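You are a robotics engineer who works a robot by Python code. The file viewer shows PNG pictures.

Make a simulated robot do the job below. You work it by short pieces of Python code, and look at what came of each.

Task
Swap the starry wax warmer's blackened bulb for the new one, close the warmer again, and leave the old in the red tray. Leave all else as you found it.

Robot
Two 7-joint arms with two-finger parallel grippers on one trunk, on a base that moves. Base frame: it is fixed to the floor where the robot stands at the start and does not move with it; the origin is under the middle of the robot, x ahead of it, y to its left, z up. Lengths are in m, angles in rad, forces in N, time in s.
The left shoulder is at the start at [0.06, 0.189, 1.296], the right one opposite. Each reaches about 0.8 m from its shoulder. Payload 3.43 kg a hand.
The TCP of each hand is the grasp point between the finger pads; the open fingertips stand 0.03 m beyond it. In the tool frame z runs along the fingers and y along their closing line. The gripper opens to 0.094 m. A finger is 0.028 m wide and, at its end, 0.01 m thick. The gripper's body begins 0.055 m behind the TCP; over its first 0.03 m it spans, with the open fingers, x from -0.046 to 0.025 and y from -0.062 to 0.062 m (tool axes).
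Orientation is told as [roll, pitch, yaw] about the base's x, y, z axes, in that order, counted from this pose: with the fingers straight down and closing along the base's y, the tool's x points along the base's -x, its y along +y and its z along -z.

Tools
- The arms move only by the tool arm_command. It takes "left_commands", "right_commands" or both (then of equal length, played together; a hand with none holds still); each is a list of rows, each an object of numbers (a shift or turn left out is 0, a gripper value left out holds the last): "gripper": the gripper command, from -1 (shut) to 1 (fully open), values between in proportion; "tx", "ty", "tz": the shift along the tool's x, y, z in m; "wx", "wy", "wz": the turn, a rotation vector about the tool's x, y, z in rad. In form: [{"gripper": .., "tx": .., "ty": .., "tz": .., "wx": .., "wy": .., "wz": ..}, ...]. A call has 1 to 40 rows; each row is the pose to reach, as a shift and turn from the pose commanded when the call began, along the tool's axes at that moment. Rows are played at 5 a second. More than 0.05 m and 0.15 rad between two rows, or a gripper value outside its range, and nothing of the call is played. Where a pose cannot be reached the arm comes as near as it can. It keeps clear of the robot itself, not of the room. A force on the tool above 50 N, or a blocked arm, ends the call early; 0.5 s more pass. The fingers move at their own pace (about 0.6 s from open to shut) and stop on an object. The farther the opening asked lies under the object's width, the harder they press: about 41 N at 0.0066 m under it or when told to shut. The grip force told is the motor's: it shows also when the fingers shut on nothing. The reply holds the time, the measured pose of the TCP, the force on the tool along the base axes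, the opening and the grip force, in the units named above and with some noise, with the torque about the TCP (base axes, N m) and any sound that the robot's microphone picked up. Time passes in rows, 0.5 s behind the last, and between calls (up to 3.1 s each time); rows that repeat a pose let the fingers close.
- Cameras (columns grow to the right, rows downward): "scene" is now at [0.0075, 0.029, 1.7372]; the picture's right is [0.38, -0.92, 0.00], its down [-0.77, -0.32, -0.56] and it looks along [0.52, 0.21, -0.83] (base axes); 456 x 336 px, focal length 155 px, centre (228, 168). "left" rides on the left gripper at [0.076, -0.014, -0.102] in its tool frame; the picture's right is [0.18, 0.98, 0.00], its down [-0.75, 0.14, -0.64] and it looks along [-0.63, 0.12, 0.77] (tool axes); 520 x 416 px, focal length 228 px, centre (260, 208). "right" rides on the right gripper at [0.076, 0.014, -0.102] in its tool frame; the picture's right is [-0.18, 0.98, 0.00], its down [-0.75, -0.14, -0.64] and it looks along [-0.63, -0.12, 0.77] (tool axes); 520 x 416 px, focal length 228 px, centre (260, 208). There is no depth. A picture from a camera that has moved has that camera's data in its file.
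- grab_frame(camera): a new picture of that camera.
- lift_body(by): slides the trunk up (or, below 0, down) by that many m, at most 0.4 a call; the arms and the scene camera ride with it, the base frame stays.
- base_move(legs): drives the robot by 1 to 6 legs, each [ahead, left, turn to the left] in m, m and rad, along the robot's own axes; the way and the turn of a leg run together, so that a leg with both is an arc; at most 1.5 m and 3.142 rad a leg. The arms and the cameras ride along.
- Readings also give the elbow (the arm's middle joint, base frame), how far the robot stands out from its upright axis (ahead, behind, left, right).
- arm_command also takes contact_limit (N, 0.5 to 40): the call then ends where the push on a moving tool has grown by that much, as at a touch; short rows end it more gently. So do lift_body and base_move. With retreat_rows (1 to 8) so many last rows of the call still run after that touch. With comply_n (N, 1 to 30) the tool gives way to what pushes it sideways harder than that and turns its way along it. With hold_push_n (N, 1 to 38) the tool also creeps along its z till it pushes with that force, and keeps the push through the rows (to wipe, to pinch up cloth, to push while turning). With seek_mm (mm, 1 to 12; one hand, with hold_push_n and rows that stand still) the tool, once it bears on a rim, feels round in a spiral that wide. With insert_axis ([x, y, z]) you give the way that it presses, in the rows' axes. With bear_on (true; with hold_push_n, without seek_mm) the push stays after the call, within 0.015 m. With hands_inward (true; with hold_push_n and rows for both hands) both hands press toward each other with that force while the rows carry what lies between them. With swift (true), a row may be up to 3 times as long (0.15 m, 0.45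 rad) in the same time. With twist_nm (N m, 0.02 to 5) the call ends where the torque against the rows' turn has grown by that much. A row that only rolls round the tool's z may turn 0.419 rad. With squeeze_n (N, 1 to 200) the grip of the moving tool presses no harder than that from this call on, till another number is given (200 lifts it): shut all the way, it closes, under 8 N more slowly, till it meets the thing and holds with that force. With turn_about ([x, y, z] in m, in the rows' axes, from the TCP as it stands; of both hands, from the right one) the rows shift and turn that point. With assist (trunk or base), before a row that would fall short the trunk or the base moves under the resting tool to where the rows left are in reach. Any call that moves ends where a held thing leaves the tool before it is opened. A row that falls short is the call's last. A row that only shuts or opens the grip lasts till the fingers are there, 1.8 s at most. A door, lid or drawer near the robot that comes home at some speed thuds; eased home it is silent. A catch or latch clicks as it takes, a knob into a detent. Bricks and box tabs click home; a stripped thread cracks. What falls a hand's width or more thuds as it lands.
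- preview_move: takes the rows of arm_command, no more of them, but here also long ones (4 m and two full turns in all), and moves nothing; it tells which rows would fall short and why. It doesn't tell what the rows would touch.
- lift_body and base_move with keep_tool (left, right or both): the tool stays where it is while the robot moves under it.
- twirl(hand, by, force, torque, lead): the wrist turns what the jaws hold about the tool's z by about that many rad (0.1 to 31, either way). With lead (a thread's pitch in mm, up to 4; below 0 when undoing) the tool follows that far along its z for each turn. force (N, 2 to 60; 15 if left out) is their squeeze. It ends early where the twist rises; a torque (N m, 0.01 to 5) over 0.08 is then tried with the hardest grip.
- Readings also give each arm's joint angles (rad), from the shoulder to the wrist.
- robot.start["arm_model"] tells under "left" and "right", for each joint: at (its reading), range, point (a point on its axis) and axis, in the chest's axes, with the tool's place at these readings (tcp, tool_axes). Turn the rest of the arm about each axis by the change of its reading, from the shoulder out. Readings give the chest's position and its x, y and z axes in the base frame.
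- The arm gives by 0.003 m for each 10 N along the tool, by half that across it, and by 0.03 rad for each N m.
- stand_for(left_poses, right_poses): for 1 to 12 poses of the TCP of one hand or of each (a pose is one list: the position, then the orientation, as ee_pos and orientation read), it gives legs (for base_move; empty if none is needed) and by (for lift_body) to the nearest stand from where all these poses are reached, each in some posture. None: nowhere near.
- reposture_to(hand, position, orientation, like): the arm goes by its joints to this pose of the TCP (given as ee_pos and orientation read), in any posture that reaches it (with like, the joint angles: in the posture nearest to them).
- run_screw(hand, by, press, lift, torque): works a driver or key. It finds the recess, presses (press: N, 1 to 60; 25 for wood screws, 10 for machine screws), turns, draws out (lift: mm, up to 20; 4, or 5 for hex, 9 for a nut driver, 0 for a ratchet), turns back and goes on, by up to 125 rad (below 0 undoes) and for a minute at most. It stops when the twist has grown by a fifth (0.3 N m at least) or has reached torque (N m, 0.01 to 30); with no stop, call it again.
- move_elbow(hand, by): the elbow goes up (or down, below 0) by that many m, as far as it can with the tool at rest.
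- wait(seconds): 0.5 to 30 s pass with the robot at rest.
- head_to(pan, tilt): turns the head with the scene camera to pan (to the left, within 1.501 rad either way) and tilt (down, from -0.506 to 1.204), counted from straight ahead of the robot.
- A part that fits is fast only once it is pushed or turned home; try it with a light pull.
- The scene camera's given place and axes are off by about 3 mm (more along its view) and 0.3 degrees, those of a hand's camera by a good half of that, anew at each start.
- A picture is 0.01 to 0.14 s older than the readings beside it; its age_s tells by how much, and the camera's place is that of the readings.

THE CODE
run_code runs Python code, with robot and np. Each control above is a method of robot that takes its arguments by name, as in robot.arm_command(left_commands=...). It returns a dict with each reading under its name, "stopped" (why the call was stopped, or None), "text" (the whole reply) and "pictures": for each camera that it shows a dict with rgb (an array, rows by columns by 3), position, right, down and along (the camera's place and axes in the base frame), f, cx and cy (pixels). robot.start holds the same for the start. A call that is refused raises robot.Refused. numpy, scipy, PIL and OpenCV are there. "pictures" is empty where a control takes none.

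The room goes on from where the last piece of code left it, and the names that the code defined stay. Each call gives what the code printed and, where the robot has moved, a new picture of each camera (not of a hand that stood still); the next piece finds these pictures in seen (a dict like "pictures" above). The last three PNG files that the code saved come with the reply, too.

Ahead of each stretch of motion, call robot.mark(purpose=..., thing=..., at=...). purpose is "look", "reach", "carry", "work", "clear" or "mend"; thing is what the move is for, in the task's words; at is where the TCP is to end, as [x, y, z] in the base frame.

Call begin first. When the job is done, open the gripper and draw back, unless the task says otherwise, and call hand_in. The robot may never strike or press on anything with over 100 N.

Request:
begin()

```text
The code runs in /workdir/runs/start0.
t: 0.0
left_ee_pos: [0.3738, 0.3805, 1.181]
left_orientation: [0.0, 0.0, -0.001]
left_wrist_force: [0.9, 0.3, -0.7]
left_wrist_torque: [0.02, -0.01, -0.02]
left_finger_gap: 0.0939
left_finger_force: 0.0
left_joint angles: [0.546, 0.365, 0.131, 1.929, 0.0, 0.717, -0.546]
left_elbow: [0.1997, 0.2703, 1.5683]
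right_ee_pos: [0.3504, -0.0062, 1.2279]
right_orientation: [-0.002, 0.0, -0.001]
right_wrist_force: [0.4, 0.7, 0.0]
right_wrist_torque: [0.02, 0.0, -0.02]
right_finger_gap: 0.094
right_finger_force: 0.2
right_joint angles: [-0.56, -0.019, 0.553, 1.707, 0.0, 0.901, 0.56]
right_elbow: [0.1497, -0.1339, 1.5726]
trunk travel left (down, up): [-0.868, 0.122]
robot x, y, heading: [-0.0037, -0.0013, -0.003]
stands out: [0.429, 0.23, 0.442, 0.278]
chest position: [0.002, 0.002, 1.2968]
chest axes: [[1.0, 0.0, -0.0011], [0.0, 1.0, -0.001], [0.0011, 0.001, 1.0]]
head pan, tilt: [0.394, 0.977]
at 0 s; pictures: scene, right, left
```

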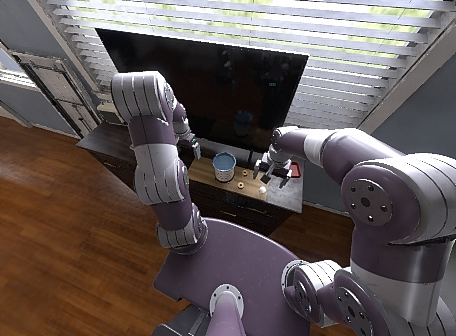

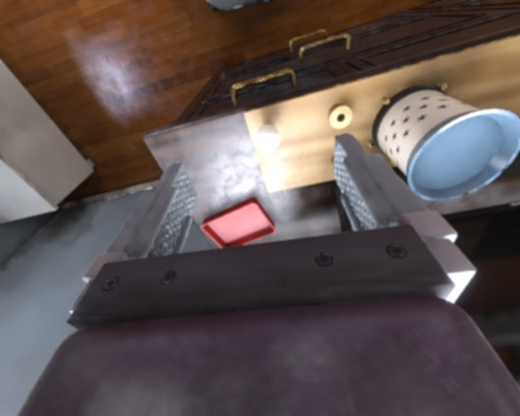

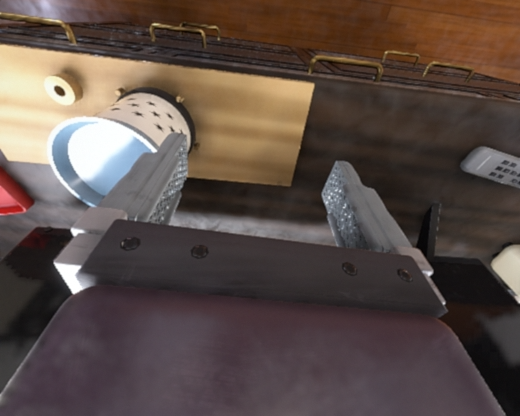

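```python
from PIL import Image
import cv2, json
print(robot.start.keys())
print(robot.start['text'])
for k,p in robot.start['pictures'].items():
    print(k,{a:b for a,b in p.items() if a!='rgb'})
print(robot.start['arm_model'])
def save(p,name,box=None,s=3):
    im=Image.fromarray(np.asarray(p['rgb']).astype(np.uint8))
    if box: im=im.crop(box)
    im=im.resize((int(im.width*s),int(im.height*s)),Image.BICUBIC)
    im.save(name)
P0=robot.start['pictures']
save(P0['scene'],'a.png',(150,110,330,240),6)
save(P0['right'],'b.png',(190,30,520,260),4)
save(P0['left'],'c.png',(0,30,330,260),4)
```

```text
dict_keys(['stopped', 'text', 't', 'left_ee_pos', 'left_orientation', 'left_wrist_force', 'left_wrist_torque', 'left_finger_gap', 'left_finger_force', 'left_joint angles', 'left_elbow', 'right_ee_pos', 'right_orientation', 'right_wrist_force', 'right_wrist_torque', 'right_finger_gap', 'right_finger_force', 'right_joint angles', 'right_elbow', 'trunk travel left (down, up)', 'robot x, y, heading', 'stands out', 'chest position', 'chest axes', 'head pan, tilt', 'pictures', 'arm_model'])
t: 0.0
left_ee_pos: [0.3738, 0.3805, 1.181]
left_orientation: [0.0, 0.0, -0.001]
left_wrist_force: [0.9, 0.3, -0.7]
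left_wrist_torque: [0.02, -0.01, -0.02]
left_finger_gap: 0.0939
left_finger_force: 0.0
left_joint angles: [0.546, 0.365, 0.131, 1.929, 0.0, 0.717, -0.546]
left_elbow: [0.1997, 0.2703, 1.5683]
right_ee_pos: [0.3504, -0.0062, 1.2279]
right_orientation: [-0.002, 0.0, -0.001]
right_wrist_force: [0.4, 0.7, 0.0]
right_wrist_torque: [0.02, 0.0, -0.02]
right_finger_gap: 0.094
right_finger_force: 0.2
right_joint angles: [-0.56, -0.019, 0.553, 1.707, 0.0, 0.901, 0.56]
right_elbow: [0.1497, -0.1339, 1.5726]
trunk travel left (down, up): [-0.868, 0.122]
robot x, y, heading: [-0.0037, -0.0013, -0.003]
stands out: [0.429, 0.23, 0.442, 0.278]
chest position: [0.002, 0.002, 1.2968]
chest axes: [[1.0, 0.0, -0.0011], [0.0, 1.0, -0.001], [0.0011, 0.001, 1.0]]
head pan, tilt: [0.394, 0.977]
scene {'position': array([0.0075, 0.029 , 1.7372]), 'right': array([ 3.836e-01, -9.235e-01,  5.000e-04]), 'down': array([-0.7664, -0.3186, -0.5578]), 'along': array([ 0.5153,  0.2136, -0.83  ]), 'f': 154.8, 'cx': 228.0, 'cy': 168.0, 'age_s': 0.079}
right {'position': array([0.2735, 0.0078, 1.3294]), 'right': array([ 0.1843,  0.9829, -0.0012]), 'down': array([ 0.7552, -0.1408,  0.6402]), 'along': array([ 0.6291, -0.1188, -0.7682]), 'f': 227.6, 'cx': 260.0, 'cy': 208.0, 'age_s': 0.088}
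left {'position': array([0.2991, 0.367 , 1.282 ]), 'right': array([-1.837e-01,  9.830e-01,  6.000e-04]), 'down': array([0.7546, 0.1407, 0.6409]), 'along': array([ 0.6299,  0.1182, -0.7676]), 'f': 227.6, 'cx': 260.0, 'cy': 208.0, 'age_s': 0.073}
{'left': {'at': [0.54594, 0.36425, 0.1309, 1.92824, -0.00017, 0.71768, -0.54576], 'range': [[-2.25147, 2.25147], [-0.31416, 2.70526], [-0.45379, 1.65806], [0.03491, 2.56563], [-2.86234, 2.86234], [-2.00713, 0.95993], [-3.00197, 3.00197]], 'point': [[0.0587, 0.1877, -0.0994], [0.0586, 0.1876, 0.0006], [0.1068, 0.2168, 0.1491], [0.1972, 0.2717, 0.2724], [0.2682, 0.3148, 0.2302], [0.3718, 0.3778, 0.0919], [0.3719, 0.3779, 0.0219]], 'axis': [[-0.0011, -0.001, 1.0], [-0.5192, 0.8547, 0.0003], [-0.5192, 0.8547, 0.0003], [-0.5192, 0.8547, 0.0003], [-0.5632, -0.3424, 0.7521], [-0.5191, 0.8547, 0.0004], [-0.0014, -0.0013, 1.0]], 'slides': [False, False, False, False, False, False, False], 'tcp': [0.3721, 0.3781, -0.1131], 'tool_axes': [[-1.0, 0.0, -0.0014], [-0.0001, 1.0, 0.0013], [0.0014, 0.0013, -1.0]]}, 'right': {'at': [-0.56043, -0.01868, 0.55362, 1.70658, -0.00017, 0.90007, 0.5606], 'range': [[-2.25147, 2.25147], [-0.31416, 2.70526], [-0.45379, 1.65806], [0.03491, 2.56563], [-2.86234, 2.86234], [-2.00713, 0.95993], [-3.00197, 3.00197]], 'point': [[0.0587, -0.19, -0.0997], [0.0586, -0.1901, 0.0003], [0.0559, -0.1918, 0.159], [0.1496, -0.1331, 0.2781], [0.2253, -0.0855, 0.2516], [0.3475, -0.0088, 0.1375], [0.3476, -0.0087, 0.0675]], 'axis': [[0.0011, 0.001, -1.0], [-0.5316, 0.847, 0.0002], [-0.5316, 0.847, 0.0002], [-0.5316, 0.847, 0.0002], [0.6642, 0.4171, -0.6204], [-0.5317, 0.8469, 0.0001], [0.0012, 0.0009, -1.0]], 'slides': [False, False, False, False, False, False, False], 'tcp': [0.3477, -0.0086, -0.0675], 'tool_axes': [[-1.0, 0.0001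, -0.0012], [0.0001, 1.0, 0.0009], [0.0012, 0.0009, -1.0]]}}
at 0 s; pictures: a.png, b.png, c.png
```

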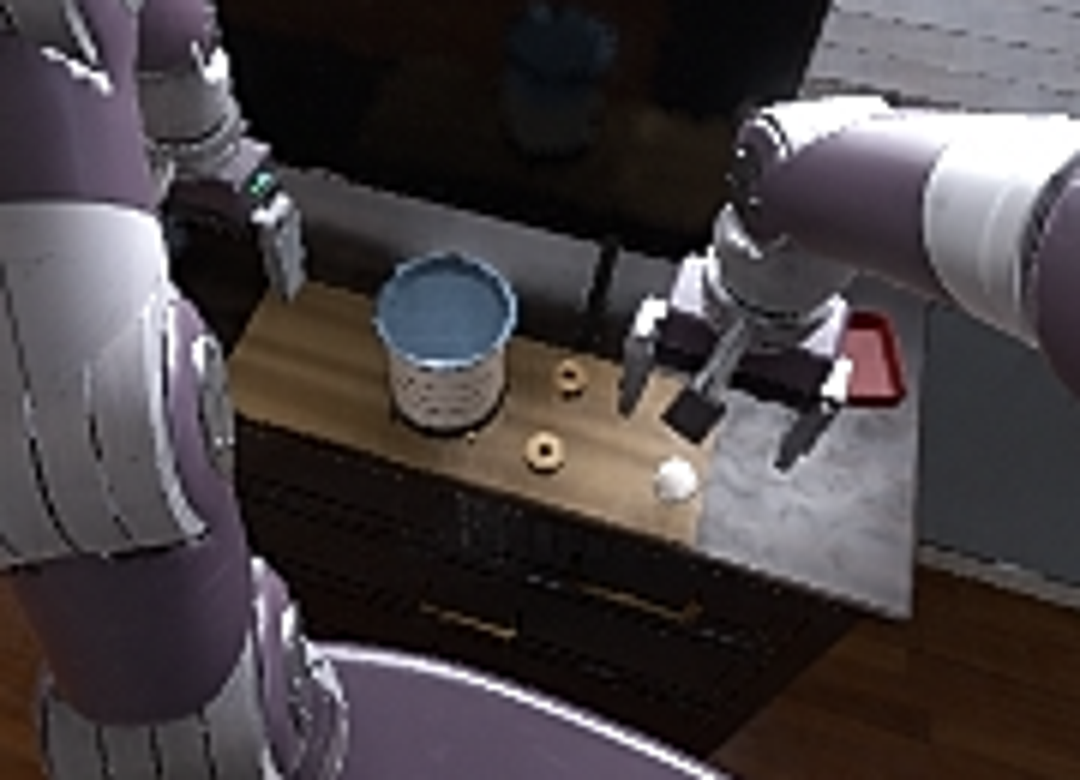

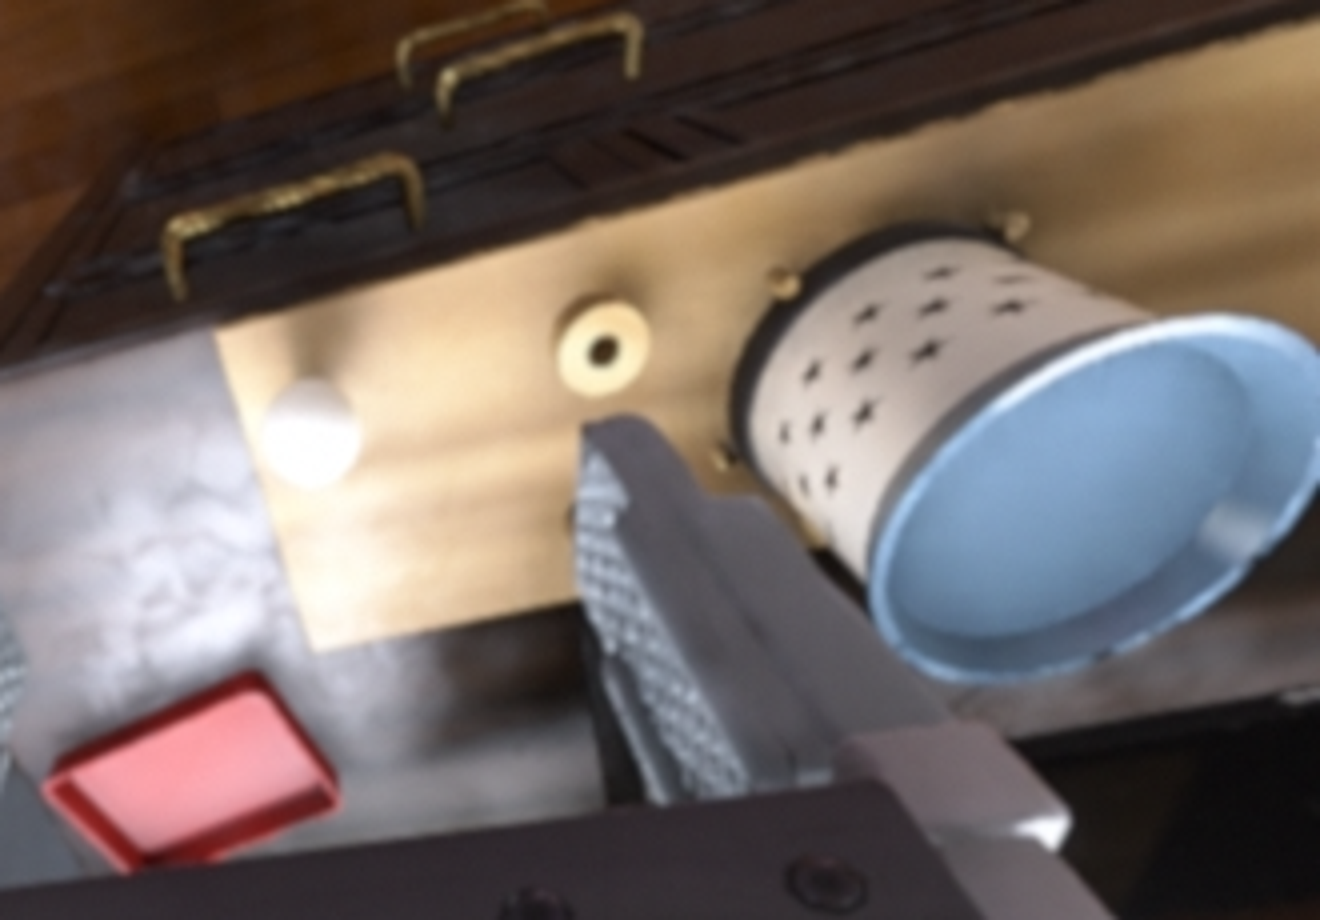

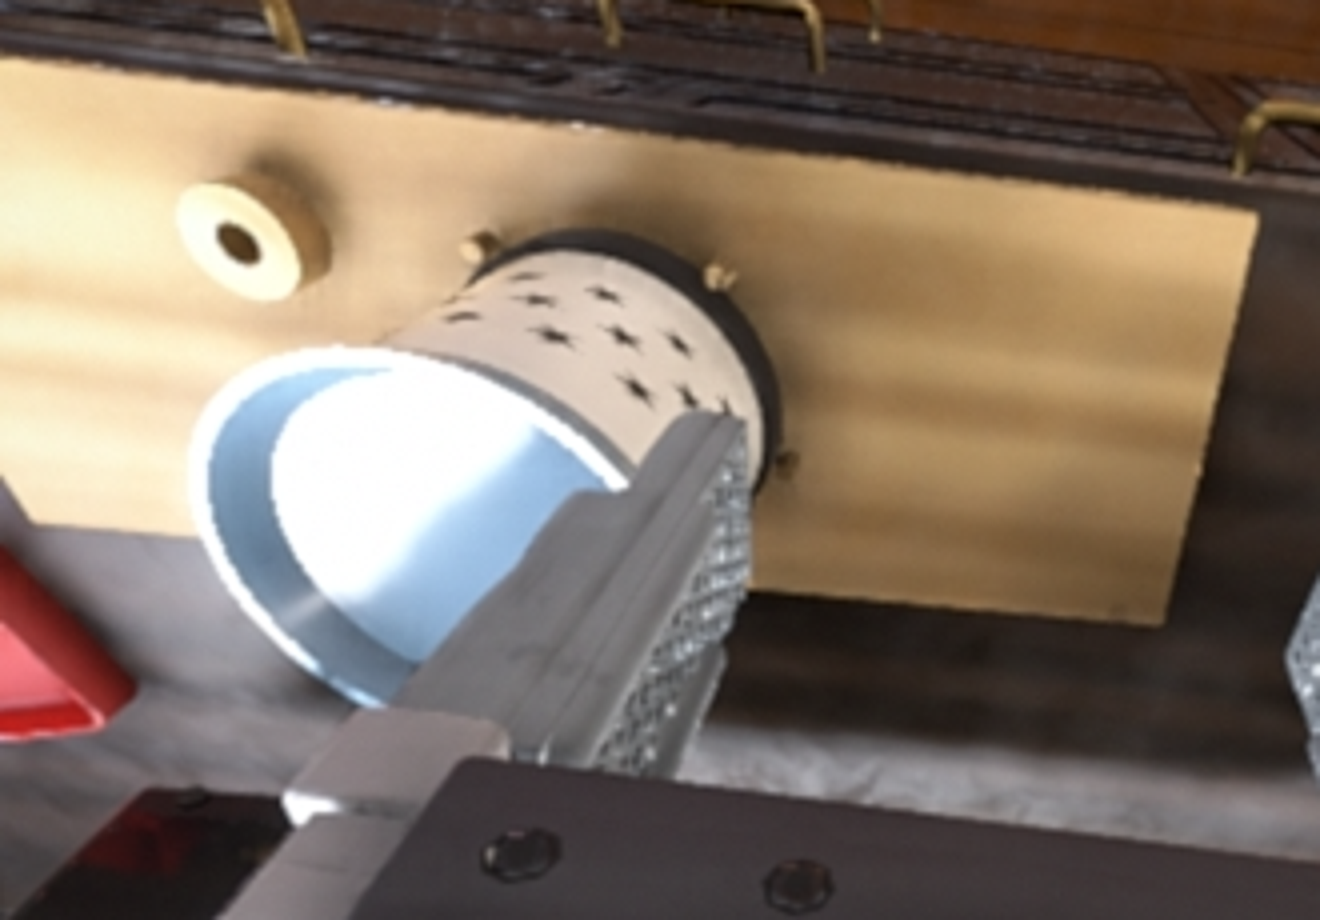

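```python
def grab(cam,n=4):
    ps=[robot.grab_frame(camera=cam)['pictures'][cam] for _ in range(n)]
    p=dict(ps[-1]); p['rgb']=np.mean([np.asarray(q['rgb'],float) for q in ps],0)
    for k in ['position','right','down','along']:
        p[k]=np.mean([q[k] for q in ps],0)
    return p
def ray(p,u,v):
    d=p['along']+p['right']*(u-p['cx'])/p['f']+p['down']*(v-p['cy'])/p['f']
    return np.array(p['position']),d/np.linalg.norm(d)
def onz(p,u,v,z):
    o,d=ray(p,u,v); return o+d*(z-o[2])/d[2]
def tri(*obs):
    A=np.zeros((3,3));b=np.zeros(3);rs=[]
    for p,u,v in obs:
        o,d=ray(p,u,v);M=np.eye(3)-np.outer(d,d);A+=M;b+=M@o;rs.append((o,M))
    x=np.linalg.solve(A,b)
    return x.round(4),[round(float(np.linalg.norm(M@(x-o))),4) for o,M in rs]
def proj(p,X):
    X=np.atleast_2d(X)-p['position']
    z=X@p['along']
    return np.stack([p['cx']+p['f']*(X@p['right'])/z,p['cy']+p['f']*(X@p['down'])/z],1)
S0=grab('scene',8);R0=grab('right',8);L0=grab('left',8)
save(S0,'a.png',None,3)
save(R0,'b.png',None,2.5)
save(L0,'c.png',None,2.5)
r=lambda x,y:(R0,190+x/4,30+y/4)
l=lambda x,y:(L0,x/4,30+y/4)
s=lambda x,y:(S0,150+x/6,110+y/6)
print('holder1',tri(r(603,350),l(237,243),s(545,451)))
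print('foot1',tri(r(785,284),l(478,248)))
print('foot2',tri(r(1015,224),l(718,277)))
print('bulb',tri(r(312,433),s(677,480)))
print('board FR',tri(r(217,333),s(697,546)))
print('board BR',tri(r(315,651),l(33,521)))
print(S0['position'],R0['position'],L0['position'])
```

```text
holder1 (array([0.4207, 0.1169, 0.9454]), [0.002, 0.0021, 0.0036])
foot1 (array([0.4125, 0.1894, 0.935 ]), [0.0003, 0.0003])
foot2 (array([0.4055, 0.272 , 0.9378]), [0.0007, 0.0007])
bulb (array([ 0.4268, -0.0062,  0.9635]), [0.0016, 0.0016])
board FR (array([ 0.3937, -0.0426,  0.9171]), [0.0007, 0.0007])
board BR (array([ 0.5658, -0.0279,  0.9249]), [0.0002, 0.0002])
[0.0075 0.029  1.7372] [0.2735 0.0078 1.3294] [0.2991 0.367  1.282 ]
at 0 s; pictures: a.png, b.png, c.png
```

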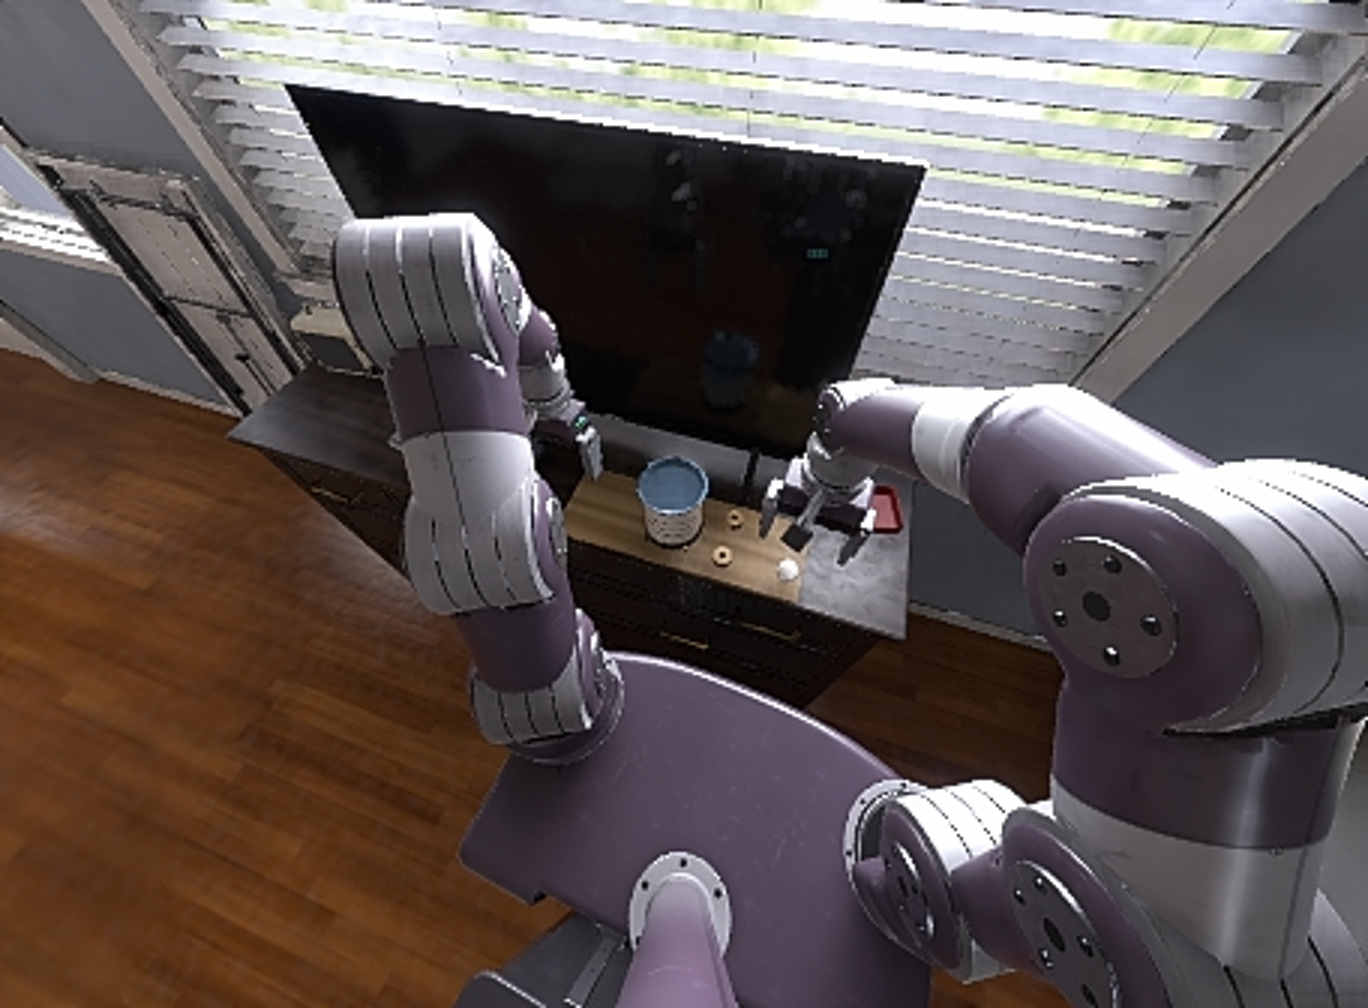

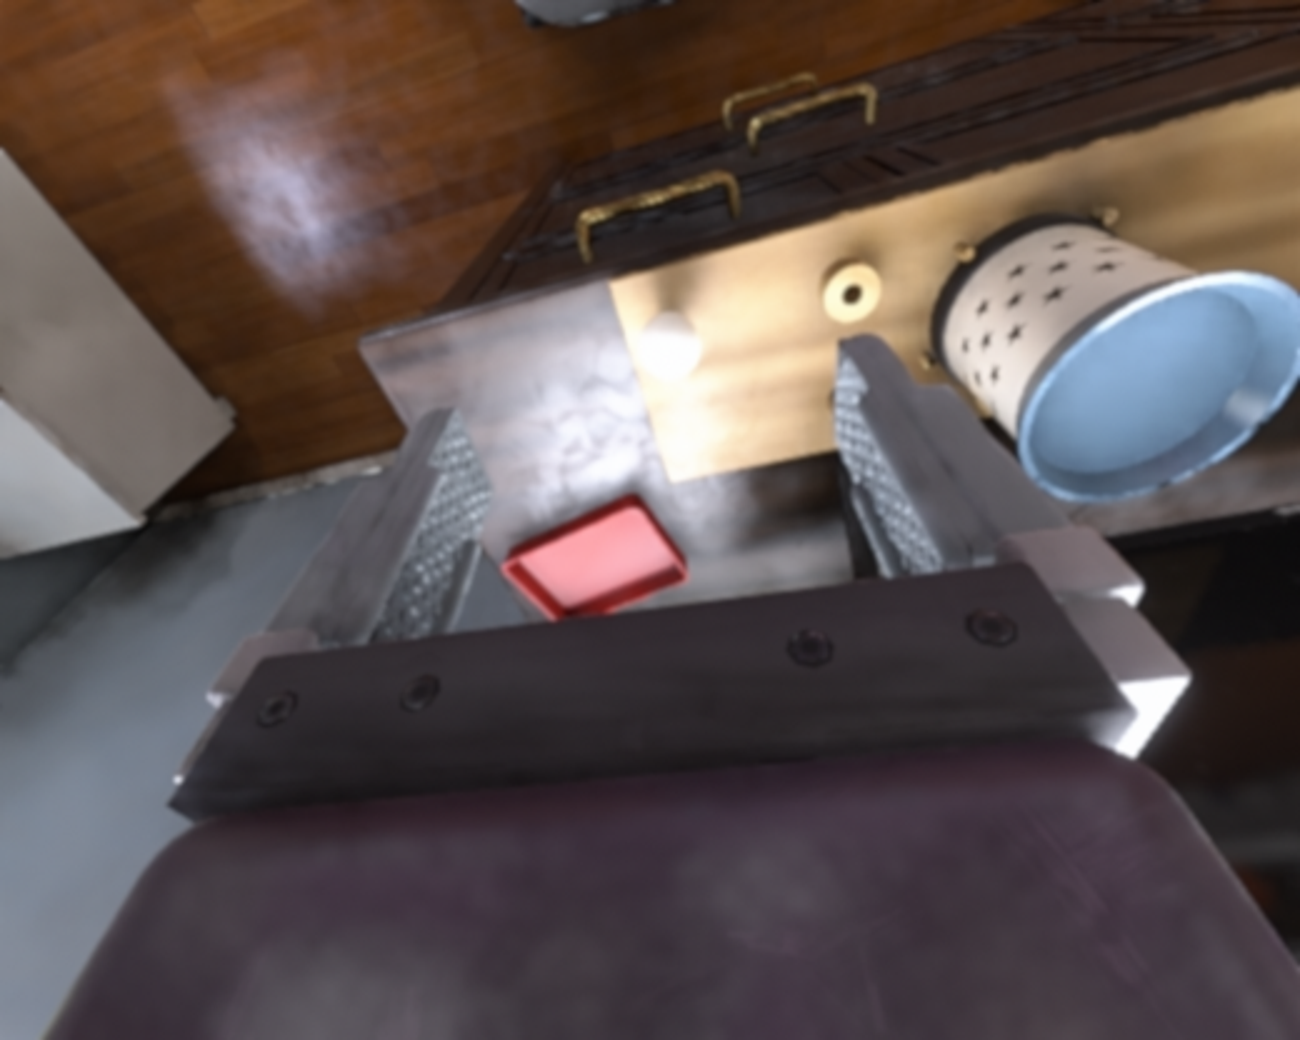

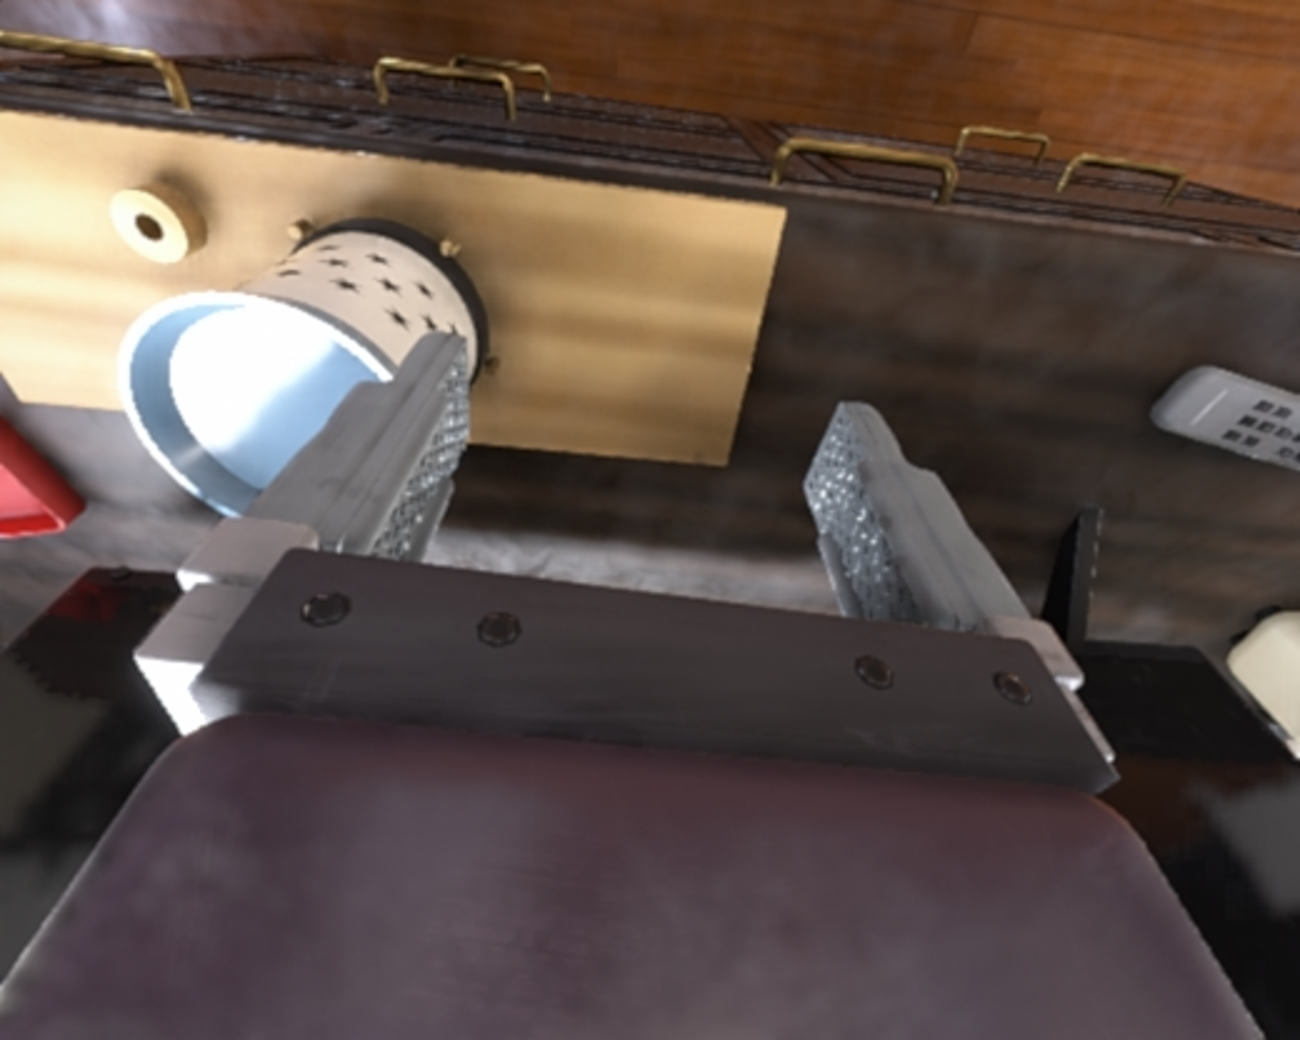

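```python
save(R0,'a.png',(360,70,520,215),8)
save(L0,'b.png',(40,70,210,215),8)
save(S0,'c.png',(200,140,280,200),14)
```

```text
at 0 s; pictures: a.png, b.png, c.png
```

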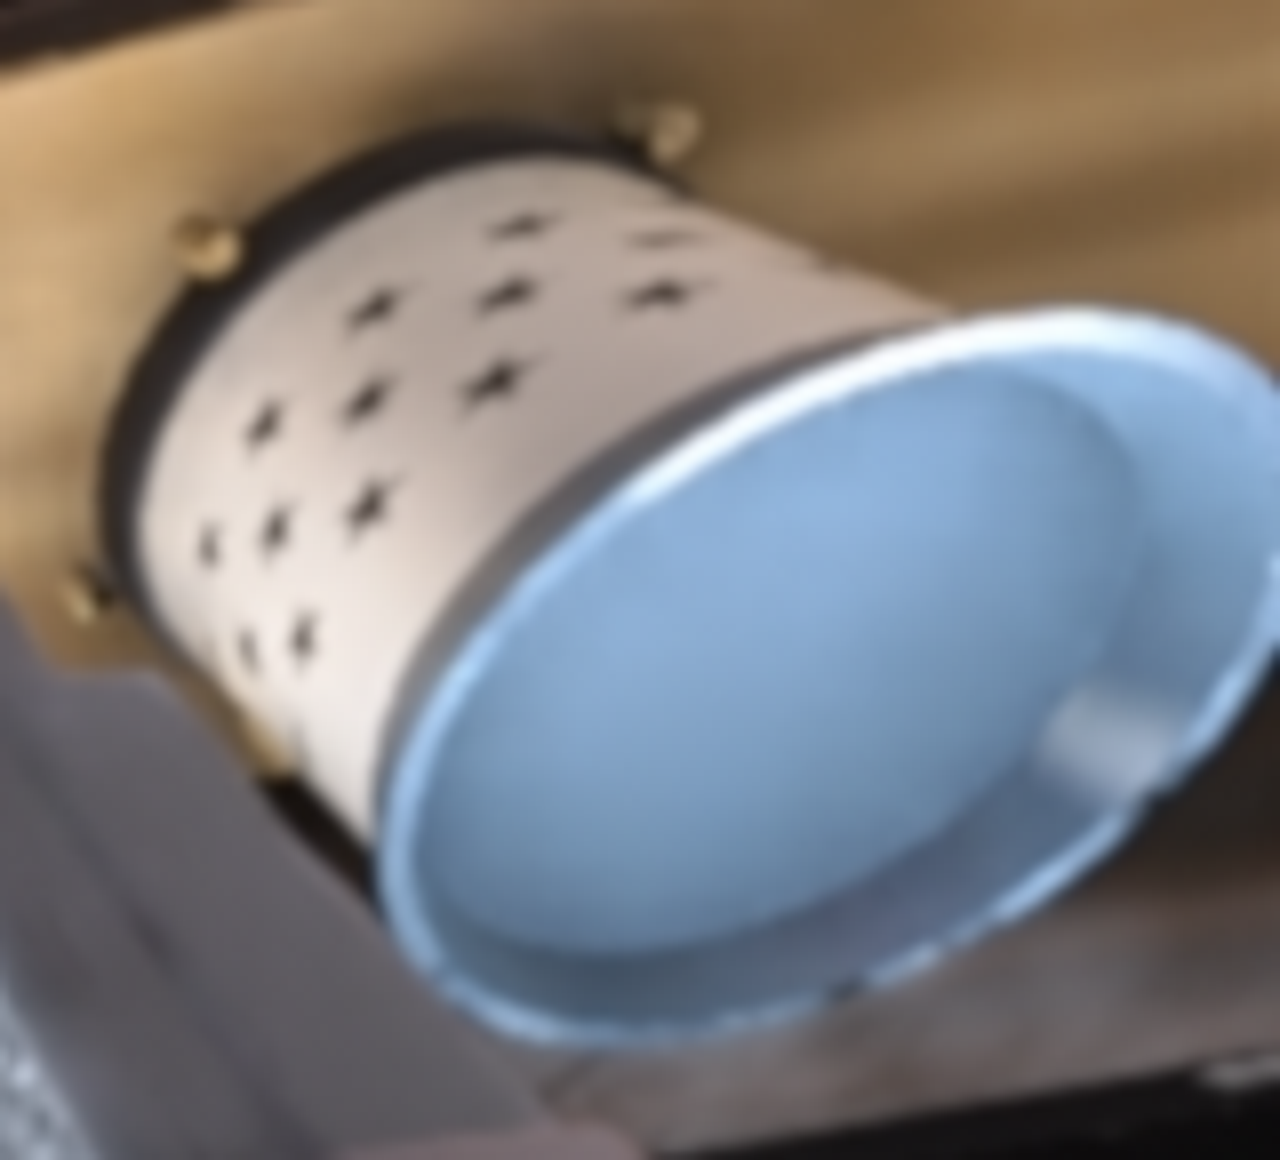

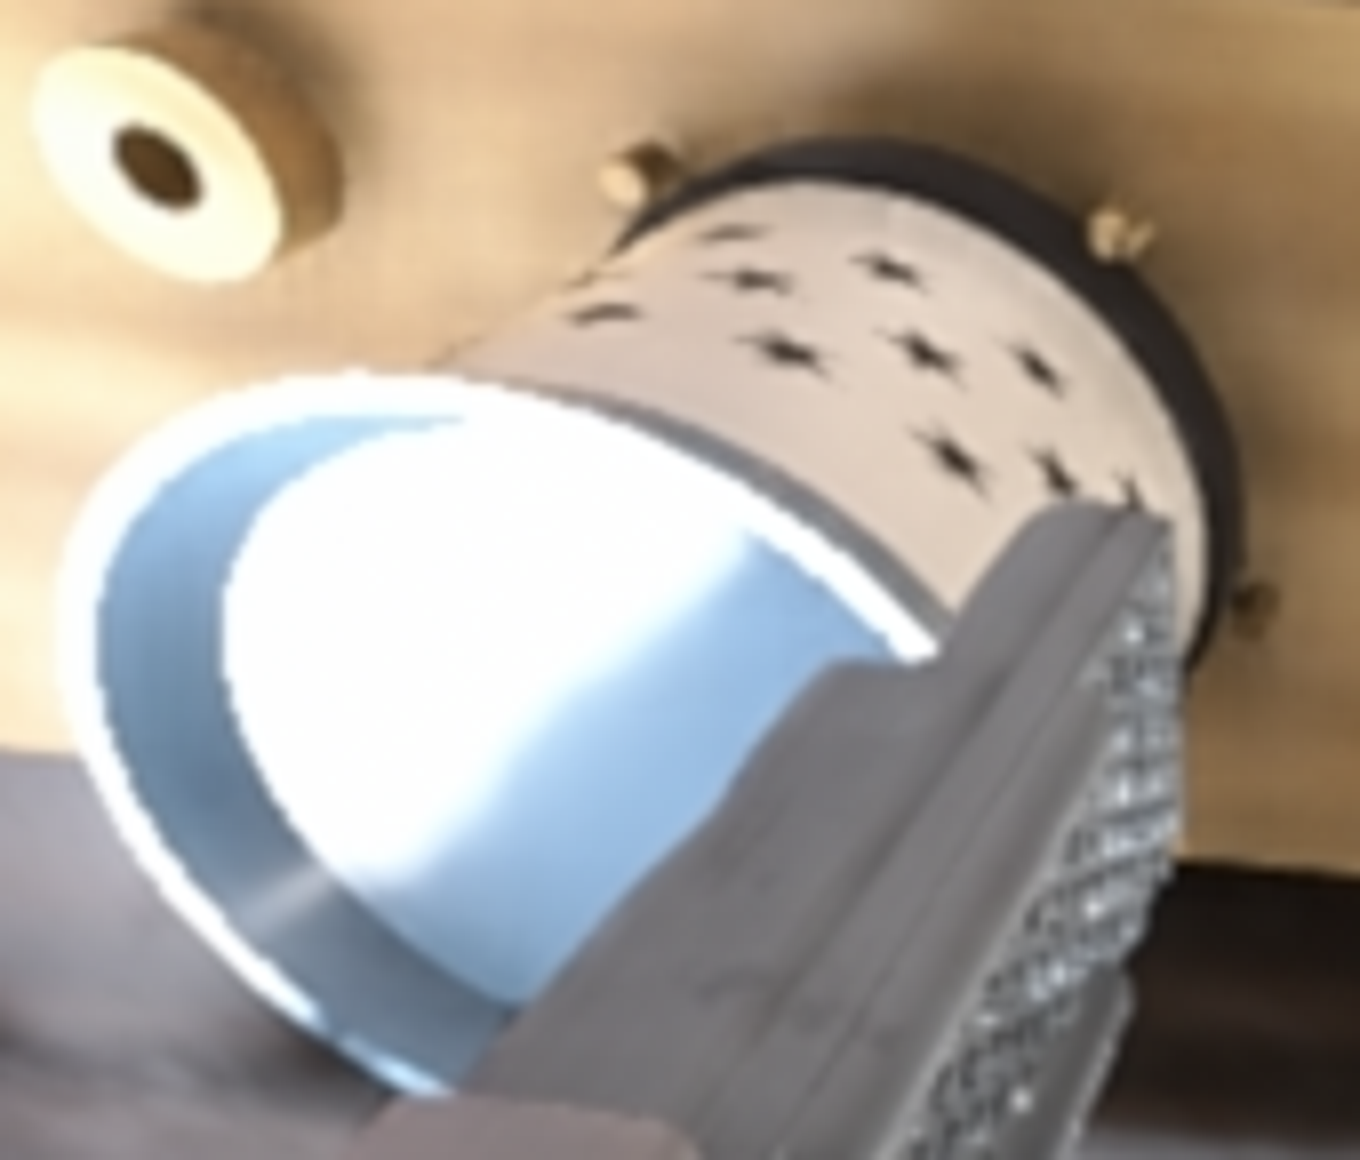

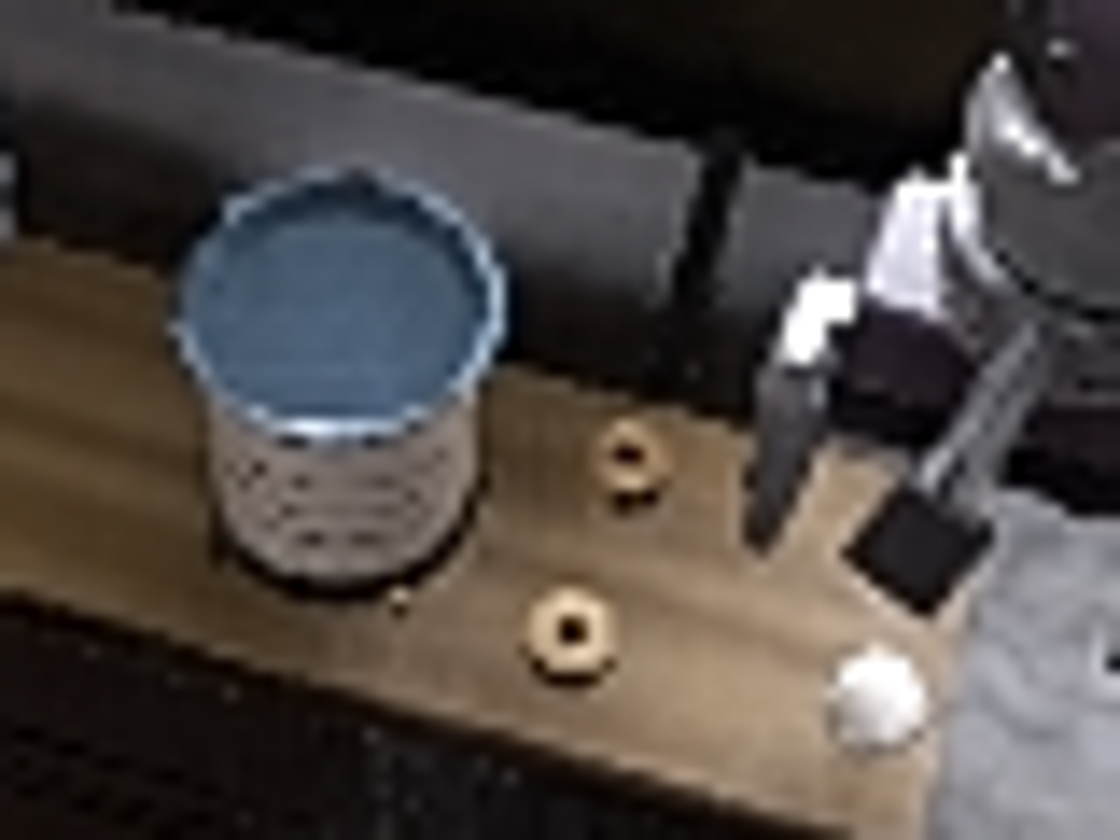

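```python
from scipy.optimize import least_squares
from scipy.spatial.transform import Rotation as Rot
def pts(p,box,s,L): return [(p,box[0]+x/s,box[1]+y/s) for x,y in L]
def fitcirc(obs,x0,fixz=None,fixc=None):
    def res(x):
        c=x[:2] if fixc is None else fixc
        z=x[2] if fixz is None else fixz
        return [np.linalg.norm(onz(p,u,v,z)[:2]-c)-x[3] for p,u,v in obs]
    o=least_squares(res,x0)
    return o.x.round(4),round(float(np.std(o.fun)),5)
rb=(360,70);lb=(40,70)
rimR=pts(R0,rb,8,[(380,860),(398,745),(470,635),(620,490),(750,398),(900,335),(1080,307),(1200,335),(1275,385),(1250,690),(1130,835),(1000,930),(800,1015),(620,1048),(500,1032),(420,970)])
rimL=pts(L0,lb,8,[(55,620),(80,520),(170,425),(270,385),(370,372),(500,385),(620,420),(780,503),(900,605),(85,745),(170,895),(290,1020),(400,1092)])
print('outer rim',fitcirc(rimR+rimL,[.47,.23,1.07,.06]))
inR=pts(R0,rb,8,[(415,850),(440,730),(500,640),(640,510),(780,420),(920,365),(1070,348),(1220,700),(1100,830),(900,955),(700,1020),(550,1020),(450,965)])
inL=pts(L0,lb,8,[(97,640),(125,530),(200,450),(330,413),(750,530),(880,640),(120,750),(200,890),(310,1000)])
print('inner rim',fitcirc(inR+inL,[.47,.23,1.07,.06]))
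flR=pts(R0,rb,8,[(1000,368),(1090,410),(1140,500),(1120,620),(1030,740),(900,855),(760,925),(620,953),(500,935),(440,885)])
flL=pts(L0,lb,8,[(420,425),(300,470),(235,560),(222,650),(250,770),(320,870),(420,960),(510,1003)])
print('floor',fitcirc(flR+flL,[.47,.23,1.05,.05]))
sbR=pts(R0,rb,8,[(137,520),(165,410),(250,300),(370,205),(480,162),(560,155),(640,175)])
sbL=pts(L0,lb,8,[(720,198),(800,182),(900,195),(1000,245),(1100,335),(1170,440),(1205,550),(1200,630)])
print('sleeve bottom',fitcirc(sbR+sbL,[.47,.23,.94,.055]))
bR=pts(R0,rb,8,[(97,500),(125,380),(185,290),(270,210),(380,145),(490,120),(590,132)])
bL=pts(L0,lb,8,[(700,180),(780,148),(860,137),(960,155),(1060,208),(1180,330),(1230,440),(1243,530)])
print('base',fitcirc(bR+bL,[.47,.23,.93,.06]))
gR=pts(R0,rb,8,[(378,780),(405,660),(480,550),(600,450),(720,380),(850,335)])
gL=pts(L0,lb,8,[(560,385),(650,408),(760,460),(860,530),(950,615)])
print('grey edge',fitcirc(gR+gL,[.47,.23,1.05,.06]))
print('pegs',onz(R0,360+85/8,70+598/8,.936),onz(L0,40+1247/8,70+615/8,.936),tri((R0,360+212/8,70+252/8),(L0,40+623/8,70+182/8)),tri((R0,360+675/8,70+135/8),(L0,40+1110/8,70+237/8)))
print('holder2',onz(S0,200+628/14,140+456/14,.945),'holder1',onz(S0,200+571/14,140+630/14,.945), tri((R0,852/2.5,293/2.5),(L0,40+157/8,70+168/8)))
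for nm,(u,v) in dict(FL=(787,208),BL=(727,465),BR=(20,400),Fm=(300,148)).items(): print(nm,onz(L0,u/2.5,v/2.5,.925))
for nm,(u,v) in dict(FR=(608,281),BR=(672,482),t1=(635,495),t2=(690,578),t3=(502,568),t4=(557,620),corner=(362,343)).items(): print(nm,onz(R0,u/2.5,v/2.5,.925),onz(R0,u/2.5,v/2.5,.945))
```

```text
outer rim (array([0.4595, 0.2353, 1.0676, 0.0643]), 0.00076)
inner rim (array([0.4588, 0.2349, 1.0682, 0.0591]), 0.00076)
floor (array([0.4585, 0.2343, 1.0547, 0.0524]), 0.00065)
sleeve bottom (array([0.4591, 0.2323, 0.9501, 0.0571]), 0.00115)
base (array([0.4582, 0.234 , 0.9292, 0.0583]), 0.00062)
grey edge (array([0.4575, 0.2335, 1.0485, 0.0547]), 0.00033)
pegs [0.48493616 0.17321713 0.936     ] [0.47543265 0.29464763 0.936     ] (array([0.4126, 0.1886, 0.938 ]), [0.0006, 0.0006]) (array([0.4058, 0.2716, 0.9403]), [0.0003, 0.0003])
holder2 [0.50770589 0.12598782 0.945     ] holder1 [0.4188981  0.11996547 0.945     ] (array([0.4222, 0.1154, 0.9447]), [0.0009, 0.0009])
FL [0.35394789 0.45561503 0.925     ]
BL [0.52811393 0.4692726  0.925     ]
BR [ 0.56549874 -0.02810483  0.925     ]
Fm [0.37415731 0.19302468 0.925     ]
FR [ 0.38982074 -0.0437574   0.925     ] [ 0.38406798 -0.04120757  0.945     ]
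BR [ 0.5656003  -0.02779994  0.925     ] [ 0.55115419 -0.02603931  0.945     ]
t1 [ 0.5736706  -0.06255003  0.925     ] [ 0.55882537 -0.0590708   0.945     ]
t2 [ 0.68710899 -0.02904648  0.925     ] [ 0.66665355 -0.0272242   0.945     ]
t3 [ 0.63880637 -0.21105144  0.925     ] [ 0.62073979 -0.20022793  0.945     ]
t4 [ 0.72491752 -0.17987074  0.925     ] [ 0.70259222 -0.17058929  0.945     ]
corner [ 0.39936808 -0.23168276  0.925     ] [ 0.39314315 -0.21983891  0.945     ]
at 0 s; pictures: none, as the robot has not moved
```

```python
def saveg(p,name,box,s,g=1.0,lo=0,hi=255):
    q=dict(p); q['rgb']=255*np.clip((np.asarray(p['rgb'],float)-lo)/(hi-lo),0,1)**g
    save(q,name,box,s)
saveg(R0,'a.png',(235,95,365,175),10,2.0)
saveg(S0,'b.png',(170,110,320,220),8,0.55)
saveg(L0,'c.png',(0,120,520,330),2.6,0.55)
print(onz(S0,752/3,497/3,.92),onz(L0,1090/2.5,510/2.5,.92),onz(R0,850/2.5,470/2.5,.92))
for z in [.96,.98,1.0]:
    print(z,onz(L0,90/2.5,570/2.5,z),onz(S0,810/3,462/3,z),onz(S0,600/3,413/3,z),onz(R0,1200/2.5,522/2.5,z),onz(L0,1195/2.5,648/2.5,z))
```

```text
[0.58745583 0.11174109 0.92      ] [0.51980914 0.77432824 0.92      ] [0.5849471  0.12644716 0.92      ]
0.96 [ 0.69579354 -0.01154803  0.96      ] [0.69423097 0.02087512 0.96      ] [0.65024472 0.50674792 0.96      ] [0.66350576 0.40786233 0.96      ] [0.62153902 0.93122372 0.96      ]
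0.98 [0.67115419 0.01196427 0.98      ] [0.67655905 0.0210842  0.98      ] [0.63370471 0.49445384 0.98      ] [0.64239013 0.38620221 0.98      ] [0.60151175 0.89617877 0.98      ]
1.0 [0.64651484 0.03547657 1.        ] [0.65888712 0.02129328 1.        ] [0.6171647  0.48215976 1.        ] [0.62127449 0.3645421  1.        ] [0.58148449 0.86113382 1.        ]
at 0 s; pictures: a.png, b.png, c.png
```

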